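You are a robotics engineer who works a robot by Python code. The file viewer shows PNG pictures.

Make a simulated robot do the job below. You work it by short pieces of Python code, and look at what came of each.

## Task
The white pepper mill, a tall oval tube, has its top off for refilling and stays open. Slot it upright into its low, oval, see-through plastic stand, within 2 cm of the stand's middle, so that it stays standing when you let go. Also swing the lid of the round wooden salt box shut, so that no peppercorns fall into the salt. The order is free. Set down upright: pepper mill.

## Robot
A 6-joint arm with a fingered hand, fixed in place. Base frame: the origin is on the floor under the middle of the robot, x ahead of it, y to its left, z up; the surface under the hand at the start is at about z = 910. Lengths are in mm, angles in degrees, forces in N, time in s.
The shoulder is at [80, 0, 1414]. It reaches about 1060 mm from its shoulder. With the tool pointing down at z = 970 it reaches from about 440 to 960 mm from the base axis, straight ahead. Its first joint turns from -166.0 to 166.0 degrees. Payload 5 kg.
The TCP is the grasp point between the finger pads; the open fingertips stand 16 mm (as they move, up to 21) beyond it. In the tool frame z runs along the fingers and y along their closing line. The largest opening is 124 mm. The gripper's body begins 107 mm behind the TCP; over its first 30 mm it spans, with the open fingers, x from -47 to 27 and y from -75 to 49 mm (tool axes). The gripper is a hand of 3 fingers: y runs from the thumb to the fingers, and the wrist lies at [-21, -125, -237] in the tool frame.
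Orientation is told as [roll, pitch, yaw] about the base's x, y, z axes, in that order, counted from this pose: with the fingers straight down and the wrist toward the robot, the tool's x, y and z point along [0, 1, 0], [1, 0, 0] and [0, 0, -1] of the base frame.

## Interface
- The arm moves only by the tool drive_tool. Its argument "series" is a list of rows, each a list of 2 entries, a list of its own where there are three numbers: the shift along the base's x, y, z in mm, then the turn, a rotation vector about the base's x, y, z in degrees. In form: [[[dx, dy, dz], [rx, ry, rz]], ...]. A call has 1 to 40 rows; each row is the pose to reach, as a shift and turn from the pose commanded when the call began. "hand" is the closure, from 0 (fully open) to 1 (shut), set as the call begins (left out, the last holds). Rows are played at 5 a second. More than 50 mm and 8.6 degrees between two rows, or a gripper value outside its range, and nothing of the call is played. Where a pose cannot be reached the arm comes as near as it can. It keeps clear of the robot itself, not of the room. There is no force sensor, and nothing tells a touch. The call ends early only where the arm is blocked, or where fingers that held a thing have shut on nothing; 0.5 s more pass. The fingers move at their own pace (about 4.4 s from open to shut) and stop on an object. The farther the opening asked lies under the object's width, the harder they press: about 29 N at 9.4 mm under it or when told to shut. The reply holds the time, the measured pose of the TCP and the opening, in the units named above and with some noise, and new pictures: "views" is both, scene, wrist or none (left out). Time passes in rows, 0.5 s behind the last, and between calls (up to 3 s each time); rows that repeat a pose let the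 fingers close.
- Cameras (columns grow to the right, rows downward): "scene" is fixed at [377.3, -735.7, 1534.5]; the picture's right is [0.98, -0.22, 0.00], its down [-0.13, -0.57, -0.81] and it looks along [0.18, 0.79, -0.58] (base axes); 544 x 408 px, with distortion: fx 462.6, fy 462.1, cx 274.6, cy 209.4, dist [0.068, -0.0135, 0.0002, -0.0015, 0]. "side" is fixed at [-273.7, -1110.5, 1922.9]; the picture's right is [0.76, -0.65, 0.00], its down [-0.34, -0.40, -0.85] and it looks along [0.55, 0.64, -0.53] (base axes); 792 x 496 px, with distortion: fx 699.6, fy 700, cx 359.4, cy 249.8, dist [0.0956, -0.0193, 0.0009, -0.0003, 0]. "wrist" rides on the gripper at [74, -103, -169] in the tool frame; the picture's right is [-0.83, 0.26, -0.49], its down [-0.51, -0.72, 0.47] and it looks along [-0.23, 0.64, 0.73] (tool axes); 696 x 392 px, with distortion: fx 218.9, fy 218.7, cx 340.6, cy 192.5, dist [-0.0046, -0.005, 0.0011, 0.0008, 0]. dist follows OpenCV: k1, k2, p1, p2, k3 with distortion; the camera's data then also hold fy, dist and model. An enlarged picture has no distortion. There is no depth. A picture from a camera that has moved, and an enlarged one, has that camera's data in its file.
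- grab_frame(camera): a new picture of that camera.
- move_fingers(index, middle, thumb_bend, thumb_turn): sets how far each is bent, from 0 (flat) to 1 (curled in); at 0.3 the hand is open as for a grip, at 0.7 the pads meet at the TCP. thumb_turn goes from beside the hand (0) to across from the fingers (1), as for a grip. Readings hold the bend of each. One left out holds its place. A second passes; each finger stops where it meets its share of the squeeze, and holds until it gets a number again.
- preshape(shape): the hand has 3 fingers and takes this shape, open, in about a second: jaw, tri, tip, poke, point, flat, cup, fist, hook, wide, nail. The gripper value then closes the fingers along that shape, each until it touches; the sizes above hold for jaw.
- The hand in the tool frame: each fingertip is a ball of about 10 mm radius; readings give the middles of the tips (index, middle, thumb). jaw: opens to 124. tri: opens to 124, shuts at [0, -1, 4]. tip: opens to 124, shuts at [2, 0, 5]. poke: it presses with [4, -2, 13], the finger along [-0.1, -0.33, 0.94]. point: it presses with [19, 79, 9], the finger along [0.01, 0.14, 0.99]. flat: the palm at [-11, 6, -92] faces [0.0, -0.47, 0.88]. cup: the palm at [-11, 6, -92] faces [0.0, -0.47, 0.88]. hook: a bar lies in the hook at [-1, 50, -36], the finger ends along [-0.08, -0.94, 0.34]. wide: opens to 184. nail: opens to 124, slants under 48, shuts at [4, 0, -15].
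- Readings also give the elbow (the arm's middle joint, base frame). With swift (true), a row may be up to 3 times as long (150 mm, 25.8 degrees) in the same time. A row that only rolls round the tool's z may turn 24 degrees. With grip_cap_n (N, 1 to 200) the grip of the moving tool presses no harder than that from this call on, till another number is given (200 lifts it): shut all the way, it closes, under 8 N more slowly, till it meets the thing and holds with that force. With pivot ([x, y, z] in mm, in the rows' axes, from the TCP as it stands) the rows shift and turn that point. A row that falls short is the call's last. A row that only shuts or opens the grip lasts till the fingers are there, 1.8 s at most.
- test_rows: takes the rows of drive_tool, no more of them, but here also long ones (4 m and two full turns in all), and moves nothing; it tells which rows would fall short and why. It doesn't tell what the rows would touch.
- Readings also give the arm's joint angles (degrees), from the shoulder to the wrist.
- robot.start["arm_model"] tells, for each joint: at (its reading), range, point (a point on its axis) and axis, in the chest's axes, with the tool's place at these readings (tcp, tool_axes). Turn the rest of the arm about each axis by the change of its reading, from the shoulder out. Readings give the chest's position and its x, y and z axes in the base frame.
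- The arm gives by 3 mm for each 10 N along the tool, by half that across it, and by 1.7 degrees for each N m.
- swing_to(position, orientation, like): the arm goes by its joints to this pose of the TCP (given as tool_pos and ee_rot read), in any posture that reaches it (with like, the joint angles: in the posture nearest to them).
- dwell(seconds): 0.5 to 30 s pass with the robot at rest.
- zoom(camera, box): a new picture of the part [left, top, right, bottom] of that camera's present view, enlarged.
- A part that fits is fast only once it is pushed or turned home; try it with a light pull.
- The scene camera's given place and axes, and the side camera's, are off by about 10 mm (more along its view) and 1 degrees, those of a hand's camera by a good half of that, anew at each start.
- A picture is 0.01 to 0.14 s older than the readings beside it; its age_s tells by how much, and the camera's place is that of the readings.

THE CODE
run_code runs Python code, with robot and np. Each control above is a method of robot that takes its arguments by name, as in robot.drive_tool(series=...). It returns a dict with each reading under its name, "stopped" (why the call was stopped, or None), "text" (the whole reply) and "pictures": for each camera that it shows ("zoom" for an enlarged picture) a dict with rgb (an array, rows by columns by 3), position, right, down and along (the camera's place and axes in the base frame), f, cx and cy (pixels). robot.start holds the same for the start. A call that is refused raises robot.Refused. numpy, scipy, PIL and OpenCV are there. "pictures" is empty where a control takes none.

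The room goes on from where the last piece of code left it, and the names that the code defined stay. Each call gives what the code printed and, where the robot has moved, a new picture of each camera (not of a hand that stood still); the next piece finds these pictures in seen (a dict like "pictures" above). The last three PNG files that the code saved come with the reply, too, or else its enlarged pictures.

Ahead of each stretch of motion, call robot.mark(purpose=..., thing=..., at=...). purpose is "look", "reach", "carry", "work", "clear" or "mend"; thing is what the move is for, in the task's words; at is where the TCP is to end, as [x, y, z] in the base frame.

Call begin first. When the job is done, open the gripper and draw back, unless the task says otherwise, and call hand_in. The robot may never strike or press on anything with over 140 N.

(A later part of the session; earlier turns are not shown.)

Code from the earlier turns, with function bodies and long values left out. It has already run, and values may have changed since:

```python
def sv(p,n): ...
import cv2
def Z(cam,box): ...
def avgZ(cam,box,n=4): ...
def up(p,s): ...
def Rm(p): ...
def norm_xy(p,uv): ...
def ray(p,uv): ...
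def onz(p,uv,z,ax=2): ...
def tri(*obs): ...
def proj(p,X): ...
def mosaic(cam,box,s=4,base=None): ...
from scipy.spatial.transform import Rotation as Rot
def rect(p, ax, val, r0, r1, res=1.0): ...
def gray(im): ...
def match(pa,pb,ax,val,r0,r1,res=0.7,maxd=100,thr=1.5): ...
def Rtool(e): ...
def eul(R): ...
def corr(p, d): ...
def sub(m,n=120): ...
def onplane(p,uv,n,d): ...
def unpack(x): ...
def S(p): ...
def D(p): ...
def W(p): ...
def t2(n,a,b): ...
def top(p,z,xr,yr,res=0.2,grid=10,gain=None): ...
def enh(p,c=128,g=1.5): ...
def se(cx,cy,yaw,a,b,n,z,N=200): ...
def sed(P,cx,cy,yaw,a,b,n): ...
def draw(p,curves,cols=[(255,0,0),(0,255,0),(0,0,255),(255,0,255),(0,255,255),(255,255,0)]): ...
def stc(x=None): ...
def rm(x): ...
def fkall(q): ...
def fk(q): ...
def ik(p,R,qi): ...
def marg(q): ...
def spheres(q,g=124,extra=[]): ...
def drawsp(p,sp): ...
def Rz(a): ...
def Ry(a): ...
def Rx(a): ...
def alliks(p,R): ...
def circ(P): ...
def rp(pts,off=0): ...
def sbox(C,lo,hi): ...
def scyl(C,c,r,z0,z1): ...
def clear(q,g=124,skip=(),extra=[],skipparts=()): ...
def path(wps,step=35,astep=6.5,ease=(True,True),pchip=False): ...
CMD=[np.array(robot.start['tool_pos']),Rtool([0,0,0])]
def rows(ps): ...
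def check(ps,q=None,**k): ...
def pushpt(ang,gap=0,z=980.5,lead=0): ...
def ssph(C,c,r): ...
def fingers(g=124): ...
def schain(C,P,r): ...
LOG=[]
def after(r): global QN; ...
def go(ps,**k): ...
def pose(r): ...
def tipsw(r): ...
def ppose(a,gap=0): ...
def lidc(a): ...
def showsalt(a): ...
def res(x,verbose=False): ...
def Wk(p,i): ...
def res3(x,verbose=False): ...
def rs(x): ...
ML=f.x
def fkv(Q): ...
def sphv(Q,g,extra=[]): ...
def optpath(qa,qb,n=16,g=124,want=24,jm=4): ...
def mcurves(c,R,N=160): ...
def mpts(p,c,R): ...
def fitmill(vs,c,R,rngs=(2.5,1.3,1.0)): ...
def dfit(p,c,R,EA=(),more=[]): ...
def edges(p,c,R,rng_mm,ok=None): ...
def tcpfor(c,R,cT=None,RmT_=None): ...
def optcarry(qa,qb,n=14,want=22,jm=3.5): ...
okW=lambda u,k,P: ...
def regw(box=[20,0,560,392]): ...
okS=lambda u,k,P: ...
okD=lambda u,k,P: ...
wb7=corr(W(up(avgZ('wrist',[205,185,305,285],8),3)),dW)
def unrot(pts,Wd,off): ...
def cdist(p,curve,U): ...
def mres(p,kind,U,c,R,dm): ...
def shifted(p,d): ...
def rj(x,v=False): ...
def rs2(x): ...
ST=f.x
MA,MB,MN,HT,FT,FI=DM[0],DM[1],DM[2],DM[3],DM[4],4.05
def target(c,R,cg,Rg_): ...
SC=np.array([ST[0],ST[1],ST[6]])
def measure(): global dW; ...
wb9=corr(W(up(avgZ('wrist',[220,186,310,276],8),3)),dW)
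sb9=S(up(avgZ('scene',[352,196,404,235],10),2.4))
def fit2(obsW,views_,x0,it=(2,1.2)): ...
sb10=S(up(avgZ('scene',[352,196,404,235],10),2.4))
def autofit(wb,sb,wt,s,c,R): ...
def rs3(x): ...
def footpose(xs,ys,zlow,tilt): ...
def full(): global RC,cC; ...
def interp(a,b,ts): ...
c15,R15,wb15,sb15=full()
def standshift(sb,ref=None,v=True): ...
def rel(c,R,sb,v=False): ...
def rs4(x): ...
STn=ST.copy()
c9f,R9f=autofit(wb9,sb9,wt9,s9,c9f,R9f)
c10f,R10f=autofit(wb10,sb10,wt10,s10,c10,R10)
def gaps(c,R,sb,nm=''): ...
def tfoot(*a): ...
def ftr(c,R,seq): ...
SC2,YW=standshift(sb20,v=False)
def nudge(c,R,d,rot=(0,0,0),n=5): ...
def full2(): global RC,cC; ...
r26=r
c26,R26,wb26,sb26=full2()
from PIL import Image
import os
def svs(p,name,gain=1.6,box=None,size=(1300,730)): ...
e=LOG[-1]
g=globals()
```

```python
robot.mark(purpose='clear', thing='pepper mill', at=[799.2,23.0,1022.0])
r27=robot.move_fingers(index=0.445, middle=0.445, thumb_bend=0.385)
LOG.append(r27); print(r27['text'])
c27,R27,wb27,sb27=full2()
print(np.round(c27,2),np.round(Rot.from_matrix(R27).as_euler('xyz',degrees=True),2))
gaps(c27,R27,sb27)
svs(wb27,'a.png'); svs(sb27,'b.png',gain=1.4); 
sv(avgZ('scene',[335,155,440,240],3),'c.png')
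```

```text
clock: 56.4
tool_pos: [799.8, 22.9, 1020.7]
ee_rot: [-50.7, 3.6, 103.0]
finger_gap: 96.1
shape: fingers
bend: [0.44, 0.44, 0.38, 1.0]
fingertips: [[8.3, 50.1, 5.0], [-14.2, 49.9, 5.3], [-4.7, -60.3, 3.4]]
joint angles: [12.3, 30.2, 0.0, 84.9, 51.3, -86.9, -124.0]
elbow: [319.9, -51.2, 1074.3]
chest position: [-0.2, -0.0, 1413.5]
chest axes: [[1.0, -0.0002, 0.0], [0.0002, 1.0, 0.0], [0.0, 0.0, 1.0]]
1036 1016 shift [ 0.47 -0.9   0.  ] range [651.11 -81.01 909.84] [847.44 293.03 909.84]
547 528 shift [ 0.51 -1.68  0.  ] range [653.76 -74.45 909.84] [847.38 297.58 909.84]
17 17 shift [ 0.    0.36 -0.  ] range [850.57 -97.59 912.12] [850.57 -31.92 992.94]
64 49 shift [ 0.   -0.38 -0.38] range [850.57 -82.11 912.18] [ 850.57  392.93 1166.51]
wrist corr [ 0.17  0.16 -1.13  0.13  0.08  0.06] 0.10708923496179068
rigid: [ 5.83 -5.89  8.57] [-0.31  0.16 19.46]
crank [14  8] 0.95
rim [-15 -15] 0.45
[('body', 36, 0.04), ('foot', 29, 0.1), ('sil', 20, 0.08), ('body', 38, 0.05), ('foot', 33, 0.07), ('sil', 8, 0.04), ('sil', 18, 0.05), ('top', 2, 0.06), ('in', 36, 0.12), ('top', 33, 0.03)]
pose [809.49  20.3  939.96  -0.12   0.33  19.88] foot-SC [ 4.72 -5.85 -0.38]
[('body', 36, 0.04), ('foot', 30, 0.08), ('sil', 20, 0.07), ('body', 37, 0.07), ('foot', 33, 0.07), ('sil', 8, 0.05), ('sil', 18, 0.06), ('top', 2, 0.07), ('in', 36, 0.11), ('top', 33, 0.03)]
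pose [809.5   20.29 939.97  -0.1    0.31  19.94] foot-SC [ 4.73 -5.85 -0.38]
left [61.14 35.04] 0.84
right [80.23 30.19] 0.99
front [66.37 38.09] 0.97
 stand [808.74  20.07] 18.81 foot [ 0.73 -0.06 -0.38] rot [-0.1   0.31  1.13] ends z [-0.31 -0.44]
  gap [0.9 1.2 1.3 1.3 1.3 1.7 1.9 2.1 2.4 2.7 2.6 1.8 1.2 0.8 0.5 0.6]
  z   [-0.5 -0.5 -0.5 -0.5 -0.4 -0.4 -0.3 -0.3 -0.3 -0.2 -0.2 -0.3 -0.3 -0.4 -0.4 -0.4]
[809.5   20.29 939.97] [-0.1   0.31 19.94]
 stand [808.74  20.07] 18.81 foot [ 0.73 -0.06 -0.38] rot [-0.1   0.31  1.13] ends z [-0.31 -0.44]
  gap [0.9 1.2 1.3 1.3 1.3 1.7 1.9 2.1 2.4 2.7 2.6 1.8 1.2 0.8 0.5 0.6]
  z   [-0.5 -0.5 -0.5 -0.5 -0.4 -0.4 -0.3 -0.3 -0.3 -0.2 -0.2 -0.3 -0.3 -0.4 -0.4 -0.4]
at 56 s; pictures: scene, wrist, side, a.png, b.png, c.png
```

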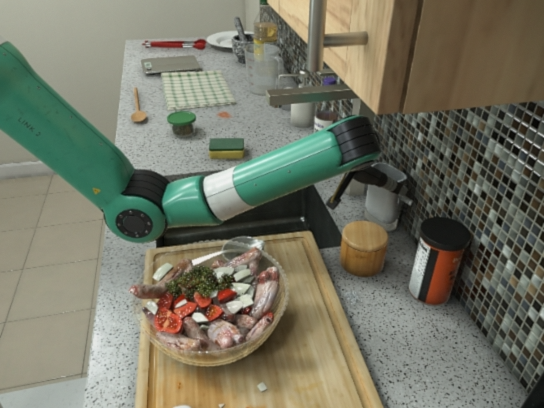

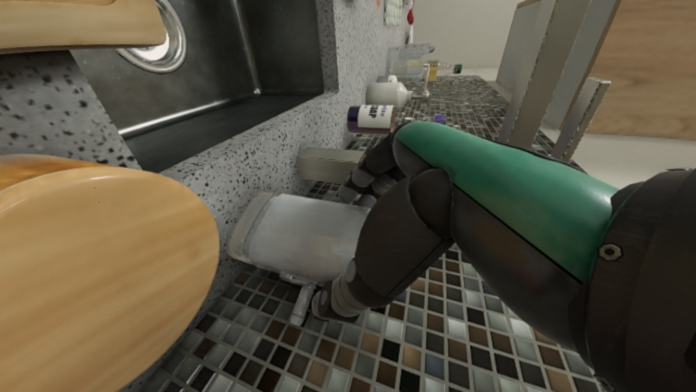

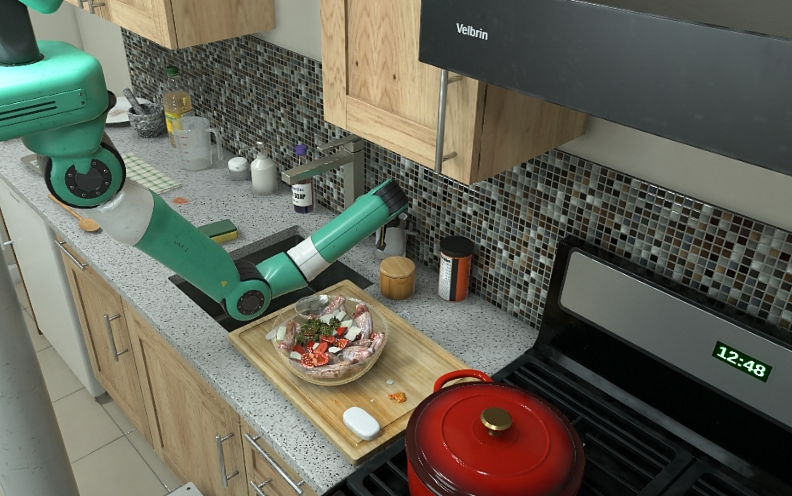

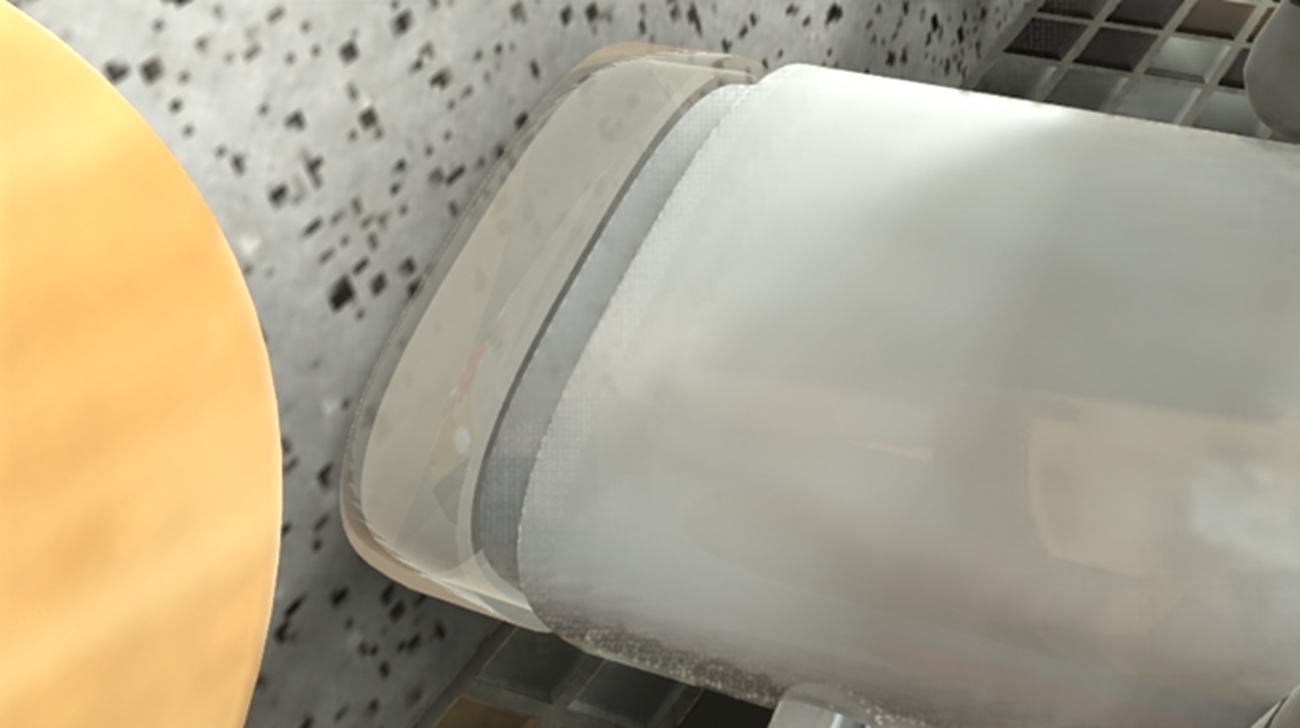

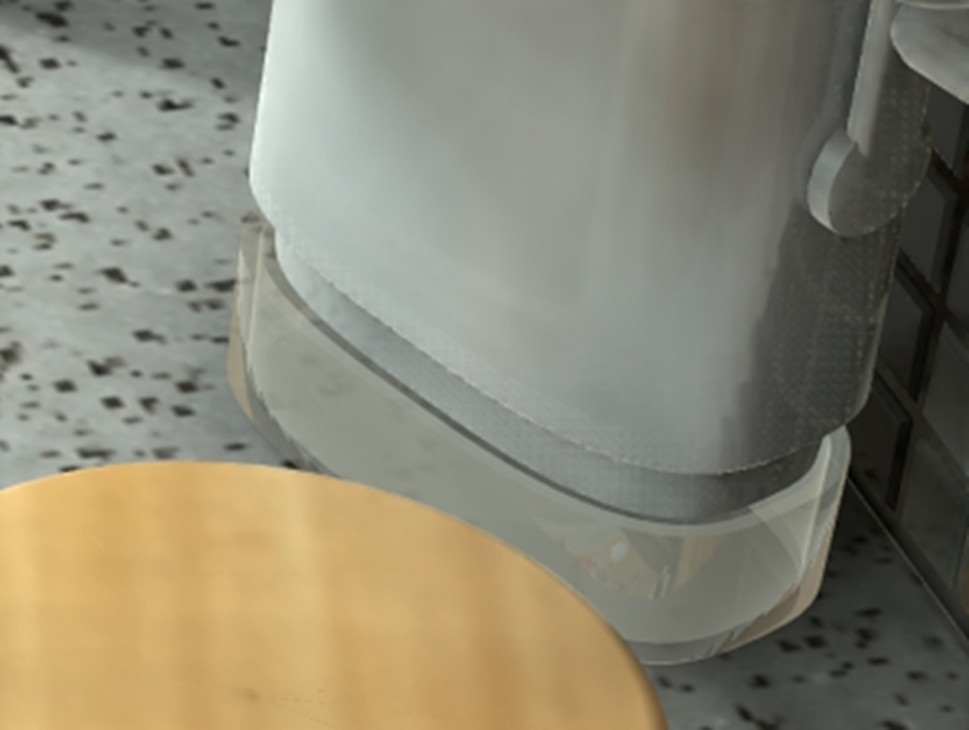

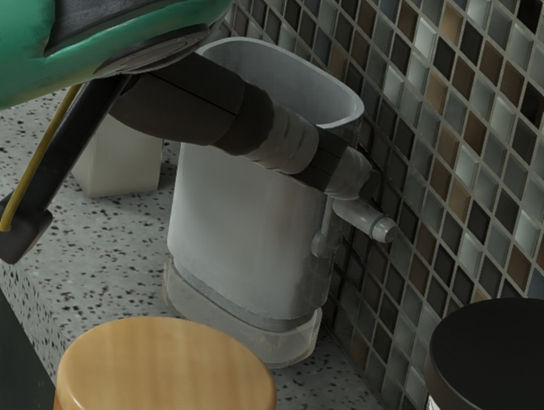

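```python
Rk=CMD[1].copy(); pk=CMD[0].copy()
pA=pk+np.array([-12,-3,50.])
for pB in ([750,15,1120],[740,10,1130],[730,5,1140],[750,0,1140]):
    pB=np.array(pB,float)
    ps1=path([(pk,Rk),(pA,Rk)],step=14,astep=5)
    ps2=path([(pA,Rk),(pB,Rk)],step=25,astep=5)
    print('---',pB,len(ps1),len(ps2))
    check(ps1+ps2,g=124,skip=('mill',))
print(np.round([p for p,_ in ps1],1))
```

```text
--- [ 750.   15. 1120.] 6 5
[ 798.   23. 1026.] [-51.   3. 103.] [  12.   30.   85.   51.  -87. -123.] m 28 0.0 [(19, 'post', 'finger'), (20, 'wall', 'finger'), (24, 'bowl', 'elbow')]
[ 796.   22. 1035.] [-51.   3. 103.] [  12.   31.   87.   51.  -88. -122.] m 27 0.0 [(20, 'post', 'finger'), (22, 'wall', 'finger'), (24, 'bowl', 'elbow')]
[ 793.   22. 1047.] [-51.   3. 103.] [  13.   31.   88.   51.  -90. -121.] m 25 0.0 [(21, 'post', 'finger'), (24, 'bowl', 'elbow'), (25, 'wall', 'finger')]
[ 790.   21. 1059.] [-51.   3. 103.] [  13.   31.   90.   51.  -91. -120.] m 24 0.0 [(22, 'post', 'finger'), (24, 'bowl', 'elbow'), (28, 'wall', 'finger')]
[ 788.   20. 1068.] [-51.   3. 103.] [  13.   31.   91.   51.  -92. -119.] m 23 0.0 [(23, 'post', 'finger'), (25, 'bowl', 'elbow'), (30, 'wall', 'finger')]
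[ 787.   20. 1072.] [-51.   3. 103.] [  13.   32.   91.   51.  -92. -118.] m 23 0.0 [(23, 'post', 'finger'), (25, 'bowl', 'elbow'), (31, 'wall', 'finger')]
[ 783.   19. 1077.] [-51.   3. 103.] [  13.   31.   92.   52.  -93. -117.] m 22 0.0 [(24, 'bowl', 'elbow'), (25, 'post', 'finger'), (36, 'wall', 'finger')]
[ 775.   18. 1088.] [-51.   3. 103.] [  13.   31.   95.   52.  -94. -116.] m 21 0.0 [(24, 'bowl', 'elbow'), (29, 'post', 'finger'), (36, 'spout', 'finger')]
[ 763.   17. 1104.] [-51.   3. 103.] [  14.   31.   98.   52.  -96. -114.] m 19 0.0 [(23, 'bowl', 'elbow'), (32, 'spout', 'finger'), (34, 'post', 'finger')]
[ 754.   16. 1115.] [-51.   3. 103.] [  14.   31.  100.   53.  -98. -112.] m 17 0.0 [(22, 'bowl', 'elbow'), (31, 'spout', 'finger'), (36, 'food', 'elbow')]
[ 750.   15. 1120.] [-51.   3. 103.] [  14.   31.  101.   53.  -99. -112.] m 16 0.0 [(22, 'bowl', 'elbow'), (29, 'spout', 'finger'), (35, 'food', 'elbow')]
--- [ 740.   10. 1130.] 6 5
[ 798.   23. 1026.] [-51.   3. 103.] [  12.   30.   85.   51.  -87. -123.] m 28 0.0 [(19, 'post', 'finger'), (20, 'wall', 'finger'), (24, 'bowl', 'elbow')]
[ 796.   22. 1035.] [-51.   3. 103.] [  12.   31.   87.   51.  -88. -122.] m 27 0.0 [(20, 'post', 'finger'), (22, 'wall', 'finger'), (24, 'bowl', 'elbow')]
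[ 793.   22. 1047.] [-51.   3. 103.] [  13.   31.   88.   51.  -90. -121.] m 25 0.0 [(21, 'post', 'finger'), (24, 'bowl', 'elbow'), (25, 'wall', 'finger')]
[ 790.   21. 1059.] [-51.   3. 103.] [  13.   31.   90.   51.  -91. -120.] m 24 0.0 [(22, 'post', 'finger'), (24, 'bowl', 'elbow'), (28, 'wall', 'finger')]
[ 788.   20. 1068.] [-51.   3. 103.] [  13.   31.   91.   51.  -92. -119.] m 23 0.0 [(23, 'post', 'finger'), (25, 'bowl', 'elbow'), (30, 'wall', 'finger')]
[ 787.   20. 1072.] [-51.   3. 103.] [  13.   32.   91.   51.  -92. -118.] m 23 0.0 [(23, 'post', 'finger'), (25, 'bowl', 'elbow'), (31, 'wall', 'finger')]
[ 782.   19. 1079.] [-51.   3. 103.] [  13.   31.   93.   52.  -93. -117.] m 22 0.0 [(24, 'bowl', 'elbow'), (26, 'post', 'finger'), (37, 'food', 'elbow')]
[ 771.   17. 1092.] [-51.   3. 103.] [  14.   31.   95.   52.  -95. -116.] m 20 0.0 [(23, 'bowl', 'elbow'), (32, 'post', 'finger'), (36, 'food', 'elbow')]
[ 756.   13. 1110.] [-51.   3. 103.] [  14.   31.   99.   53.  -98. -113.] m 17 0.0 [(22, 'bowl', 'elbow'), (34, 'spout', 'finger'), (35, 'food', 'elbow')]
[ 745.   11. 1123.] [-51.   3. 103.] [  15.   31.  102.   53.  -99. -111.] m 16 0.0 [(21, 'bowl', 'elbow'), (32, 'spout', 'finger'), (35, 'food', 'elbow')]
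[ 740.   10. 1130.] [-51.   3. 103.] [  15.   31.  103.   54. -100. -110.] m 15 0.0 [(21, 'bowl', 'elbow'), (33, 'spout', 'finger'), (34, 'food', 'elbow')]
--- [ 730.    5. 1140.] 6 6
[ 798.   23. 1026.] [-51.   3. 103.] [  12.   30.   85.   51.  -87. -123.] m 28 0.0 [(19, 'post', 'finger'), (20, 'wall', 'finger'), (24, 'bowl', 'elbow')]
[ 796.   22. 1035.] [-51.   3. 103.] [  12.   31.   87.   51.  -88. -122.] m 27 0.0 [(20, 'post', 'finger'), (22, 'wall', 'finger'), (24, 'bowl', 'elbow')]
[ 793.   22. 1047.] [-51.   3. 103.] [  13.   31.   88.   51.  -90. -121.] m 25 0.0 [(21, 'post', 'finger'), (24, 'bowl', 'elbow'), (25, 'wall', 'finger')]
[ 790.   21. 1059.] [-51.   3. 103.] [  13.   31.   90.   51.  -91. -120.] m 24 0.0 [(22, 'post', 'finger'), (24, 'bowl', 'elbow'), (28, 'wall', 'finger')]
[ 788.   20. 1068.] [-51.   3. 103.] [  13.   31.   91.   51.  -92. -119.] m 23 0.0 [(23, 'post', 'finger'), (25, 'bowl', 'elbow'), (30, 'wall', 'finger')]
[ 787.   20. 1072.] [-51.   3. 103.] [  13.   32.   91.   51.  -92. -118.] m 23 0.0 [(23, 'post', 'finger'), (25, 'bowl', 'elbow'), (31, 'wall', 'finger')]
[ 782.   19. 1078.] [-51.   3. 103.] [  13.   31.   92.   52.  -93. -117.] m 22 0.0 [(24, 'bowl', 'elbow'), (26, 'post', 'finger'), (36, 'wall', 'finger')]
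[ 773.   16. 1089.] [-51.   3. 103.] [  14.   31.   95.   52.  -95. -116.] m 20 0.0 [(23, 'bowl', 'elbow'), (32, 'post', 'finger'), (36, 'food', 'elbow')]
[ 759.   12. 1106.] [-51.   3. 103.] [  14.   31.   99.   53.  -97. -114.] m 18 0.0 [(22, 'bowl', 'elbow'), (35, 'food', 'elbow'), (36, 'spout', 'finger')]
[ 745.    9. 1123.] [-51.   3. 103.] [  15.   31.  102.   53.  -99. -111.] m 16 0.0 [(21, 'bowl', 'elbow'), (34, 'food', 'elbow'), (35, 'spout', 'finger')]
[ 735.    6. 1134.] [-51.   3. 103.] [  16.   31.  104.   54. -101. -110.] m 14 0.0 [(20, 'bowl', 'elbow'), (31, 'cab', 'wrist'), (33, 'food', 'elbow')]
[ 730.    5. 1140.] [-51.   3. 103.] [  16.   31.  105.   55. -102. -109.] m 13 0.0 [(20, 'bowl', 'elbow'), (25, 'cab', 'wrist'), (33, 'food', 'elbow')]
--- [ 750.    0. 1140.] 6 6
[ 798.   23. 1026.] [-51.   3. 103.] [  12.   30.   85.   51.  -87. -123.] m 28 0.0 [(19, 'post', 'finger'), (20, 'wall', 'finger'), (24, 'bowl', 'elbow')]
[ 796.   22. 1035.] [-51.   3. 103.] [  12.   31.   87.   51.  -88. -122.] m 27 0.0 [(20, 'post', 'finger'), (22, 'wall', 'finger'), (24, 'bowl', 'elbow')]
[ 793.   22. 1047.] [-51.   3. 103.] [  13.   31.   88.   51.  -90. -121.] m 25 0.0 [(21, 'post', 'finger'), (24, 'bowl', 'elbow'), (25, 'wall', 'finger')]
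[ 790.   21. 1059.] [-51.   3. 103.] [  13.   31.   90.   51.  -91. -120.] m 24 0.0 [(22, 'post', 'finger'), (24, 'bowl', 'elbow'), (28, 'wall', 'finger')]
[ 788.   20. 1068.] [-51.   3. 103.] [  13.   31.   91.   51.  -92. -119.] m 23 0.0 [(23, 'post', 'finger'), (25, 'bowl', 'elbow'), (30, 'wall', 'finger')]
[ 787.   20. 1072.] [-51.   3. 103.] [  13.   32.   91.   51.  -92. -118.] m 23 0.0 [(23, 'post', 'finger'), (25, 'bowl', 'elbow'), (31, 'wall', 'finger')]
[ 784.   18. 1078.] [-51.   3. 103.] [  13.   32.   92.   52.  -93. -118.] m 22 0.0 [(25, 'bowl', 'elbow'), (26, 'post', 'finger'), (35, 'wall', 'finger')]
[ 778.   15. 1089.] [-51.   3. 103.] [  14.   32.   94.   52.  -94. -116.] m 21 0.0 [(24, 'bowl', 'elbow'), (32, 'post', 'finger'), (35, 'food', 'elbow')]
[ 769.   10. 1106.] [-51.   3. 103.] [  14.   32.   96.   53.  -96. -114.] m 19 0.0 [(24, 'bowl', 'elbow'), (34, 'food', 'elbow'), (38, 'spout', 'finger')]
[ 760.    5. 1123.] [-51.   3. 103.] [  15.   32.   99.   53.  -99. -113.] m 16 0.0 [(24, 'bowl', 'elbow'), (32, 'food', 'elbow'), (39, 'spout', 'finger')]
[ 753.    2. 1134.] [-51.   3. 103.] [  16.   33.  100.   54. -100. -111.] m 15 0.0 [(25, 'bowl', 'elbow'), (30, 'cab', 'wrist'), (30, 'food', 'elbow')]
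[ 750.    0. 1140.] [-51.   3. 103.] [  16.   33.  101.   54. -101. -111.] m 14 0.0 [(25, 'bowl', 'elbow'), (25, 'cab', 'wrist'), (30, 'food', 'elbow')]
[[ 798.2   22.7 1026.3]
 [ 796.1   22.2 1034.8]
 [ 793.2   21.5 1047. ]
 [ 790.3   20.8 1059.2]
 [ 788.2   20.3 1067.7]
 [ 787.2   20.  1072. ]]
at 56 s; pictures: none, as the robot has not moved
```

```python
g=globals()
Rf=R27; 
def bear(c,R,name):
    # pose of the foot's underside relative to the free-standing (flat) pose
    e=Rot.from_matrix(R).as_euler('xyz',degrees=True)-Rot.from_matrix(Rf).as_euler('xyz',degrees=True)
    dz=(c-R[:,2]*FT)[2]-(c27-Rf[:,2]*FT)[2]
    gx,gy=-np.radians(e[1]),np.radians(e[0])
    pts={'++':(14,31.5),'-+':(-14,31.5),'--':(-14,-31.5),'+-':(14,-31.5),'+x':(19.6,0),'-x':(-19.6,0),'+y':(0,36.7),'-y':(0,-36.7)}
    print(name,np.round(e,2),round(dz,2),{k:round(dz+gx*x+gy*y,2) for k,(x,y) in pts.items()})
for n in ['9','9f','10','10f','11','11f','15','16','18','20','21','22','23','24','25','26']:
    bear(g['c'+n],g['R'+n],n)
gaps(c9f,R9f,sb9); gaps(c10f,R10f,sb10)
```

```text
9 [ 0.02  0.96 -1.81] -0.5 {'++': np.float64(-0.73), '-+': np.float64(-0.26), '--': np.float64(-0.28), '+-': np.float64(-0.75), '+x': np.float64(-0.83), '-x': np.float64(-0.18), '+y': np.float64(-0.49), '-y': np.float64(-0.52)}
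9f [ 0.2   0.72 -1.97] 0.04 {'++': np.float64(-0.03), '-+': np.float64(0.33), '--': np.float64(0.1), '+-': np.float64(-0.25), '+x': np.float64(-0.21), '-x': np.float64(0.29), '+y': np.float64(0.17), '-y': np.float64(-0.09)}
10 [ 0.33  0.15 -2.17] 0.06 {'++': np.float64(0.2), '-+': np.float64(0.28), '--': np.float64(-0.08), '+-': np.float64(-0.16), '+x': np.float64(0.01), '-x': np.float64(0.11), '+y': np.float64(0.27), '-y': np.float64(-0.15)}
10f [ 0.29  0.12 -2.46] 0.18 {'++': np.float64(0.32), '-+': np.float64(0.37), '--': np.float64(0.05), '+-': np.float64(-0.01), '+x': np.float64(0.14), '-x': np.float64(0.22), '+y': np.float64(0.37), '-y': np.float64(-0.0)}
11 [ 0.   -0.5  -1.71] 0.35 {'++': np.float64(0.47), '-+': np.float64(0.23), '--': np.float64(0.22), '+-': np.float64(0.47), '+x': np.float64(0.52), '-x': np.float64(0.18), '+y': np.float64(0.35), '-y': np.float64(0.35)}
11f [ 0.61 -0.11 -2.83] 0.42 {'++': np.float64(0.79), '-+': np.float64(0.73), '--': np.float64(0.06), '+-': np.float64(0.11), '+x': np.float64(0.46), '-x': np.float64(0.39), '+y': np.float64(0.82), '-y': np.float64(0.03)}
15 [ 4.27 -0.07 -1.85] -2.37 {'++': np.float64(-0.01), '-+': np.float64(-0.04), '--': np.float64(-4.73), '+-': np.float64(-4.7), '+x': np.float64(-2.35), '-x': np.float64(-2.39), '+y': np.float64(0.36), '-y': np.float64(-5.1)}
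16 [ 3.28 -0.19 -1.8 ] -1.8 {'++': np.float64(0.04), '-+': np.float64(-0.05), '--': np.float64(-3.65), '+-': np.float64(-3.56), '+x': np.float64(-1.74), '-x': np.float64(-1.87), '+y': np.float64(0.3), '-y': np.float64(-3.9)}
18 [ 2.37 -1.68 -1.76] -0.99 {'++': np.float64(0.72), '-+': np.float64(-0.1), '--': np.float64(-2.7), '+-': np.float64(-1.88), '+x': np.float64(-0.41), '-x': np.float64(-1.56), '+y': np.float64(0.53), '-y': np.float64(-2.51)}
20 [ 0.   -0.43 -1.83] 0.17 {'++': np.float64(0.27), '-+': np.float64(0.06), '--': np.float64(0.06), '+-': np.float64(0.27), '+x': np.float64(0.31), '-x': np.float64(0.02), '+y': np.float64(0.17), '-y': np.float64(0.16)}
21 [-0.03 -0.21 -1.16] 0.04 {'++': np.float64(0.07), '-+': np.float64(-0.03), '--': np.float64(0.0), '+-': np.float64(0.11), '+x': np.float64(0.11), '-x': np.float64(-0.03), '+y': np.float64(0.02), '-y': np.float64(0.06)}
22 [-0.08  0.02 -0.81] -0.05 {'++': np.float64(-0.1), '-+': np.float64(-0.09), '--': np.float64(-0.01), '+-': np.float64(-0.02), '+x': np.float64(-0.06), '-x': np.float64(-0.05), '+y': np.float64(-0.1), '-y': np.float64(-0.01)}
23 [ 0.11  0.11 -0.82] 0.06 {'++': np.float64(0.1), '-+': np.float64(0.15), '--': np.float64(0.02), '+-': np.float64(-0.03), '+x': np.float64(0.02), '-x': np.float64(0.1), '+y': np.float64(0.13), '-y': np.float64(-0.01)}
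24 [-0.08  0.11 -0.38] -0.12 {'++': np.float64(-0.2), '-+': np.float64(-0.14), '--': np.float64(-0.05), '+-': np.float64(-0.11), '+x': np.float64(-0.16), '-x': np.float64(-0.09), '+y': np.float64(-0.18), '-y': np.float64(-0.07)}
25 [-0.16  0.12 -0.5 ] -0.12 {'++': np.float64(-0.24), '-+': np.float64(-0.18), '--': np.float64(-0.0), '+-': np.float64(-0.06), '+x': np.float64(-0.16), '-x': np.float64(-0.08), '+y': np.float64(-0.23), '-y': np.float64(-0.02)}
26 [-0.07 -0.15 -0.45] -0.0 {'++': np.float64(-0.01), '-+': np.float64(-0.08), '--': np.float64(0.0), '+-': np.float64(0.07), '+x': np.float64(0.05), '-x': np.float64(-0.05), '+y': np.float64(-0.05), '-y': np.float64(0.05)}
 stand [804.97  26.16] 18.15 foot [-1.07  0.36 -0.34] rot [ 0.1   1.03 -0.18] ends z [-0.4  -0.27]
  gap [2.7 2.6 2.3 1.6 0.9 0.6 0.5 0.6 0.6 0.6 0.7 1.1 1.6 2.3 2.8 2.8]
  z   [-0.7 -0.6 -0.6 -0.5 -0.3 -0.1 -0.   0.   0.  -0.  -0.1 -0.2 -0.4 -0.6 -0.7 -0.7]
 stand [805.18  26.04] 17.82 foot [-1.01  0.22 -0.19] rot [ 0.19  0.43 -0.34] ends z [-0.32 -0.07]
  gap [2.7 2.5 2.3 1.7 1.1 0.8 0.7 0.7 0.6 0.6 0.7 1.  1.5 2.1 2.7 2.8]
  z   [-0.3 -0.3 -0.2 -0.1 -0.1 -0.   0.   0.  -0.  -0.1 -0.2 -0.2 -0.3 -0.4 -0.4 -0.4]
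at 56 s; pictures: none, as the robot has not moved
```

```python
ref_m=avgZ('scene',[352,196,404,235],6); ref_t=avgZ('scene',[365,155,425,200],6)
pB=np.array([748,12,1120.])
robot.mark(purpose='clear', thing='pepper mill', at=pB.tolist())
ps1=path([(pk,Rk),(pA,Rk)],step=18,astep=5)
r28=robot.drive_tool(series=rows(ps1)); LOG.append(r28); print(r28['text'])
if r28['stopped'] is None:
    CMD[0]=pA.copy()
    ps2=path([(pA,Rk),(pB,Rk)],step=25,astep=5)
    r29=go(ps2,hand=0.0)
m29=avgZ('scene',[352,196,404,235],6); t29=avgZ('scene',[365,155,425,200],6)
sv(avgZ('scene',[335,155,440,240],3),'a.png'); svs(up(m29,2),'b.png',gain=1.4); sv(avgZ('side',[350,200,440,270],3),'c.png')
```

```text
clock: 57.8
tool_pos: [787.0, 20.0, 1072.2]
ee_rot: [-50.7, 3.6, 103.0]
finger_gap: 96.1
shape: fingers
bend: [0.44, 0.44, 0.38, 1.0]
fingertips: [[9.0, 50.4, 6.1], [-14.2, 49.9, 5.3], [-4.7, -60.3, 3.4]]
joint angles: [12.9, 31.6, 0.0, 91.2, 51.5, -92.0, -118.3]
elbow: [322.9, -54.1, 1079.8]
joints allow a turn about the tool's z of: [100.0, -60.0]
chest position: [-0.3, -0.0, 1413.5]
chest axes: [[1.0, -0.0002, 0.0], [0.0002, 1.0, 0.0], [0.0, 0.0, 1.0]]
cmd [ 748.   12. 1120.] [-50.5    3.45 103.  ] stopped None
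clock: 59.2
tool_pos: [747.4, 11.5, 1119.4]
ee_rot: [-50.7, 3.6, 103.0]
finger_gap: 118.3
shape: jaw
bend: [0.3, 0.3, 0.33, 0.97]
fingertips: [[9.1, 71.1, 3.9], [-14.9, 71.9, 3.1], [0.3, -72.4, 1.6]]
joint angles: [14.7, 30.6, 0.0, 101.7, 53.2, -98.9, -111.6]
elbow: [319.6, -64.3, 1077.3]
joints allow a turn about the tool's z of: [230.0, -30.0]
chest position: [-0.3, -0.1, 1413.5]
chest axes: [[1.0, -0.0002, 0.0], [0.0002, 1.0, 0.0], [0.0, 0.0, 1.0]]
at 59 s; pictures: scene, wrist, side, a.png, b.png, c.png
```

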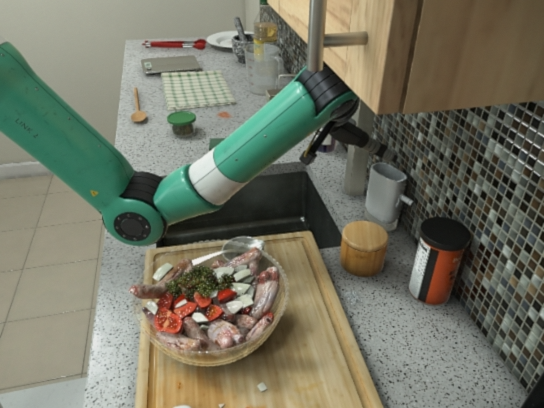

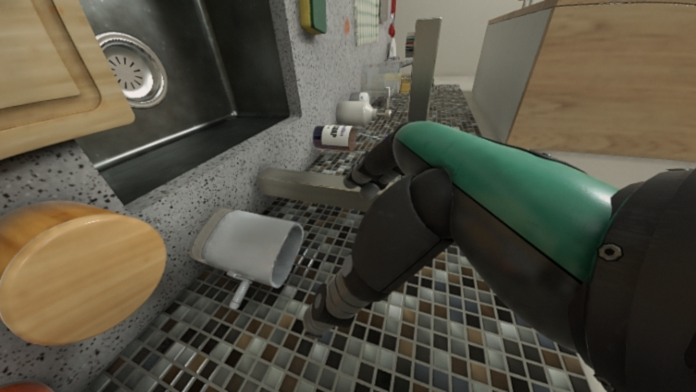

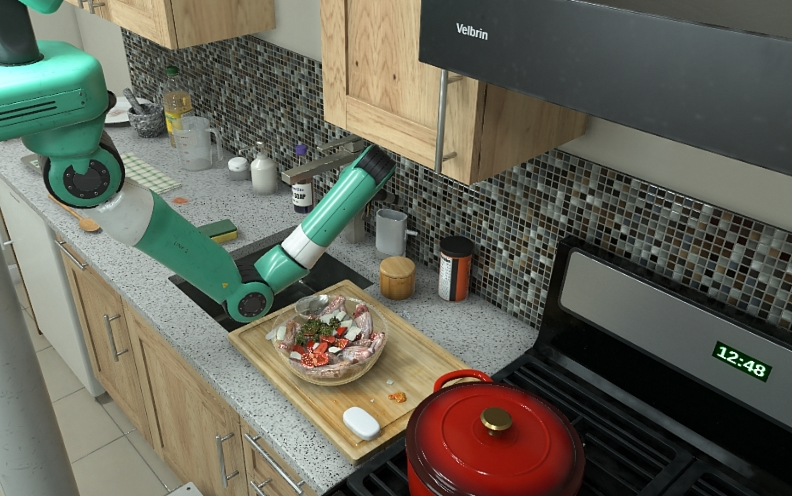

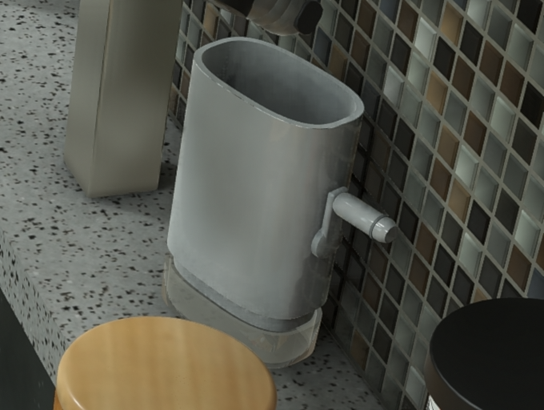

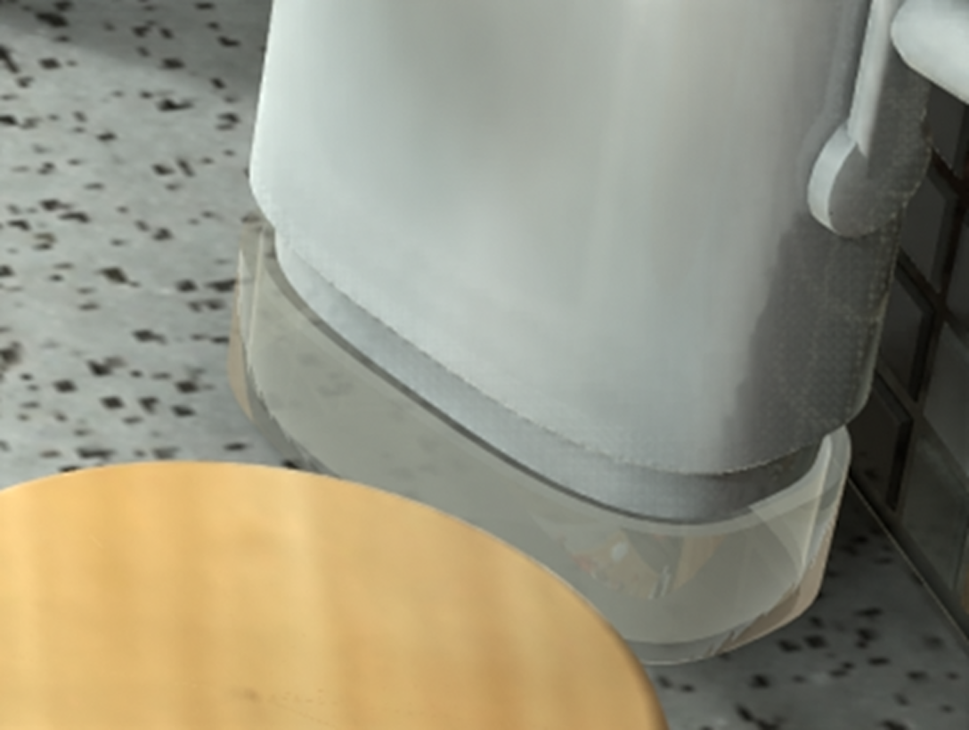

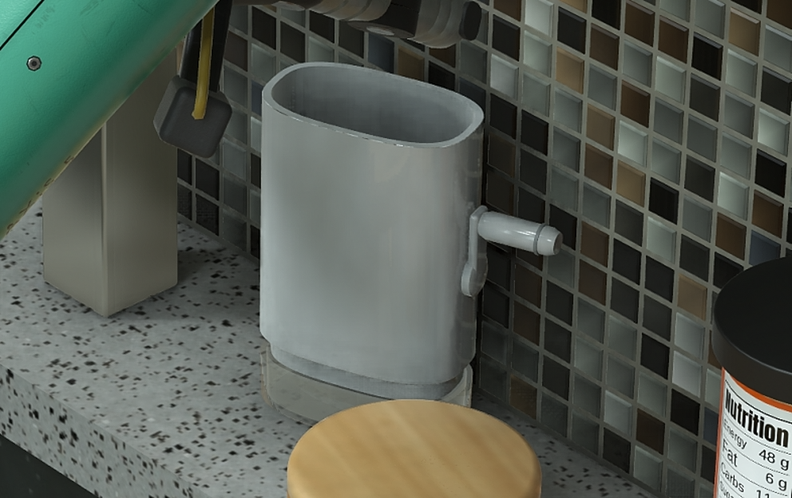

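```python
r30=robot.dwell(seconds=2)
m30=avgZ('scene',[352,196,404,235],6); t30=avgZ('scene',[365,155,425,200],6)
def shift(a,b,box):
    l,t,r,bt=box
    def gr(p):
        g_=cv2.GaussianBlur(np.asarray(p['rgb'],np.float32).mean(2),(0,0),1.2)
        return np.hypot(cv2.Sobel(g_,cv2.CV_32F,1,0),cv2.Sobel(g_,cv2.CV_32F,0,1))
    A_,B_=gr(a),gr(b)
    m=cv2.matchTemplate(B_[t-8:bt+8,l-8:r+8],A_[t:bt,l:r],cv2.TM_CCOEFF_NORMED)
    _,v,_,loc=cv2.minMaxLoc(m); return loc[0]-8,loc[1]-8,round(v,2)
print(m30['rgb'].shape,t30['rgb'].shape)
print('foot',shift(ref_m,m30,(200,130,260,180)),shift(m29,m30,(200,130,260,180)))
print('top',shift(t29,t30,(20,40,250,160)))
s0=robot.start['pictures']
sn=robot.grab_frame(camera='scene')['pictures']['scene']; dn=robot.grab_frame(camera='side')['pictures']['side']
Image.fromarray(np.hstack([s0['scene']['rgb'],sn['rgb']]).astype('uint8')).save('a.png')
if 'side' in s0: Image.fromarray(np.vstack([s0['side']['rgb'],dn['rgb']]).astype('uint8')).save('b.png')
sv(avgZ('scene',[300,155,470,285],3),'c.png')
```

```text
(410, 544, 3) (410, 544, 3)
foot (0, 0, 0.98) (0, 0, 1.0)
top (0, 0, 1.0)
at 61 s; pictures: scene, wrist, side, a.png, b.png, c.png
```

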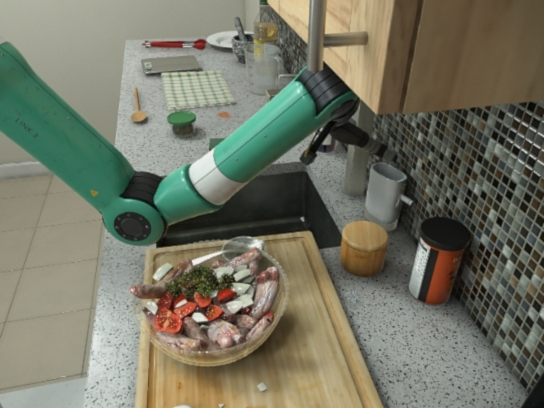

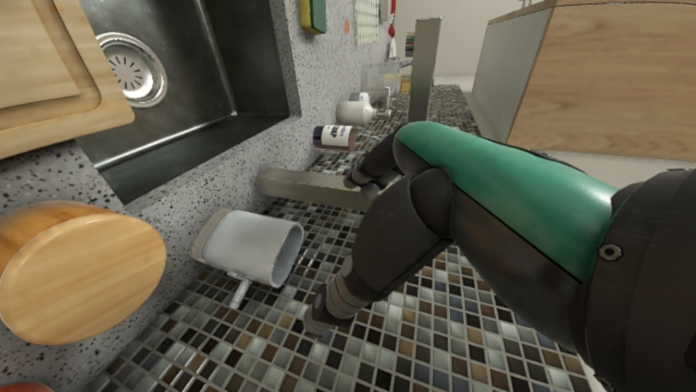

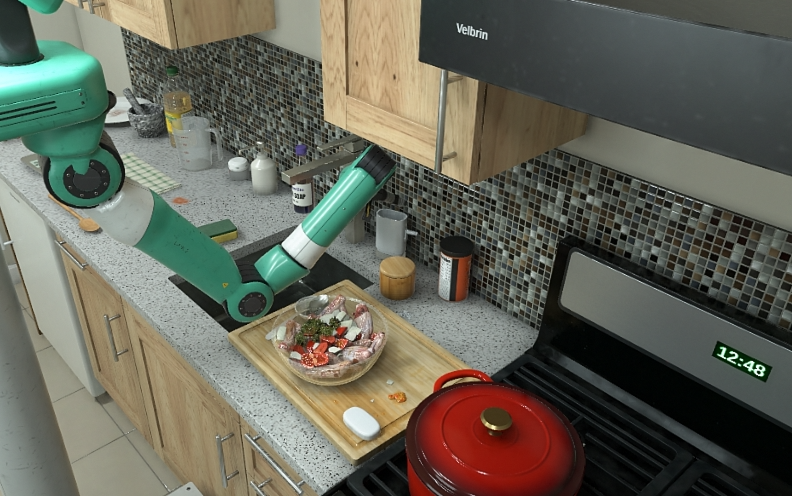

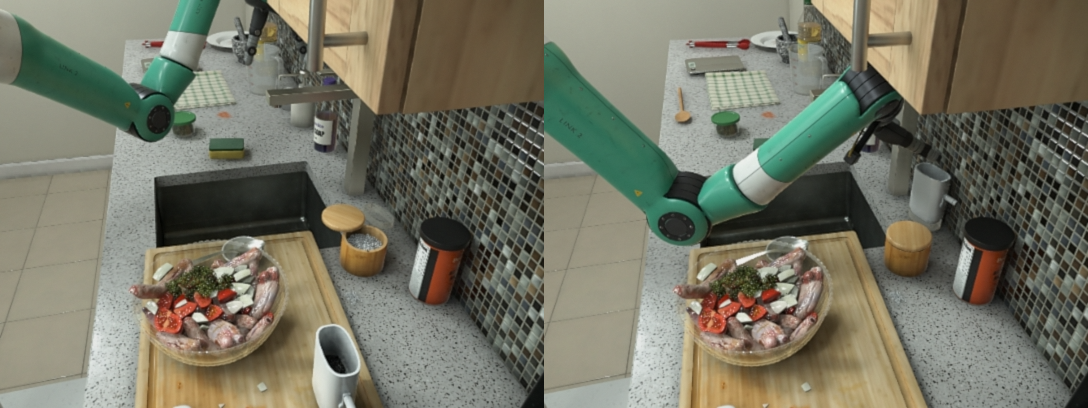

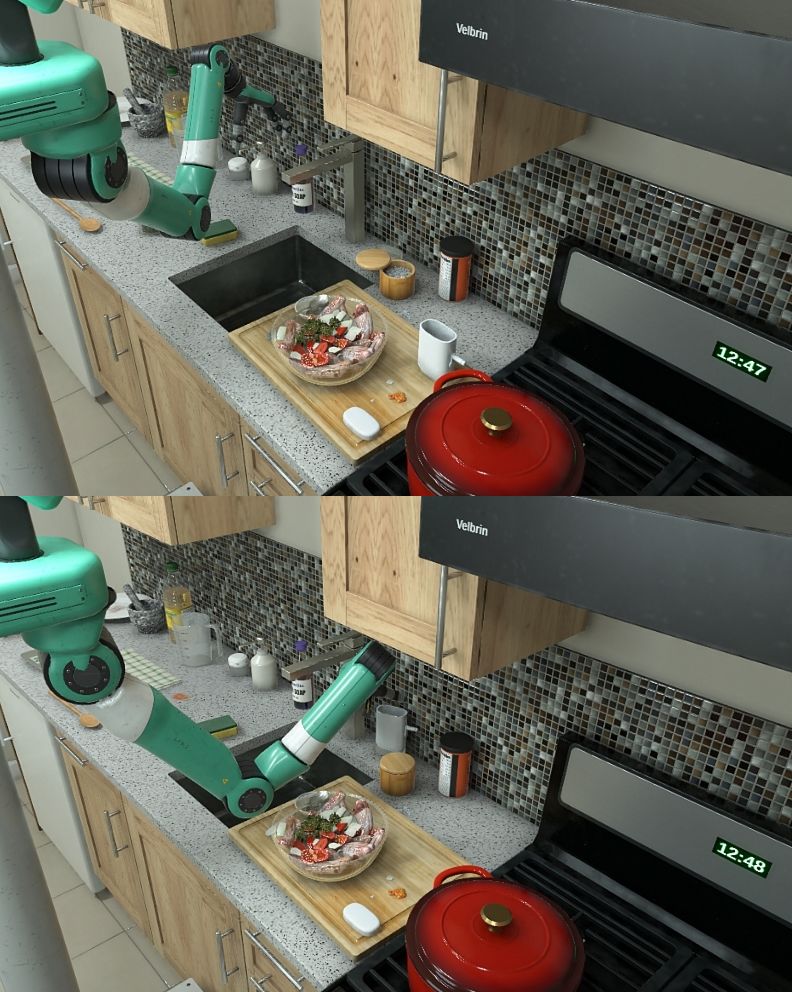

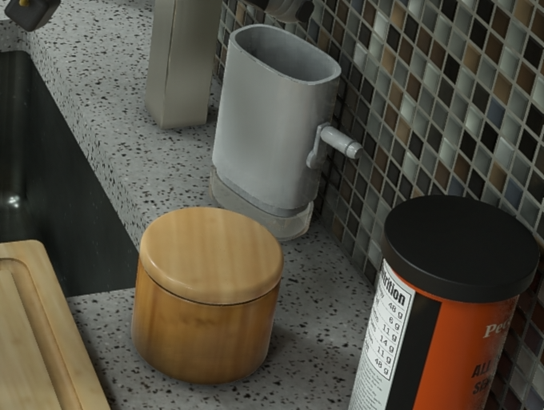

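Request:
hand_in()

```text
Handed in.
```

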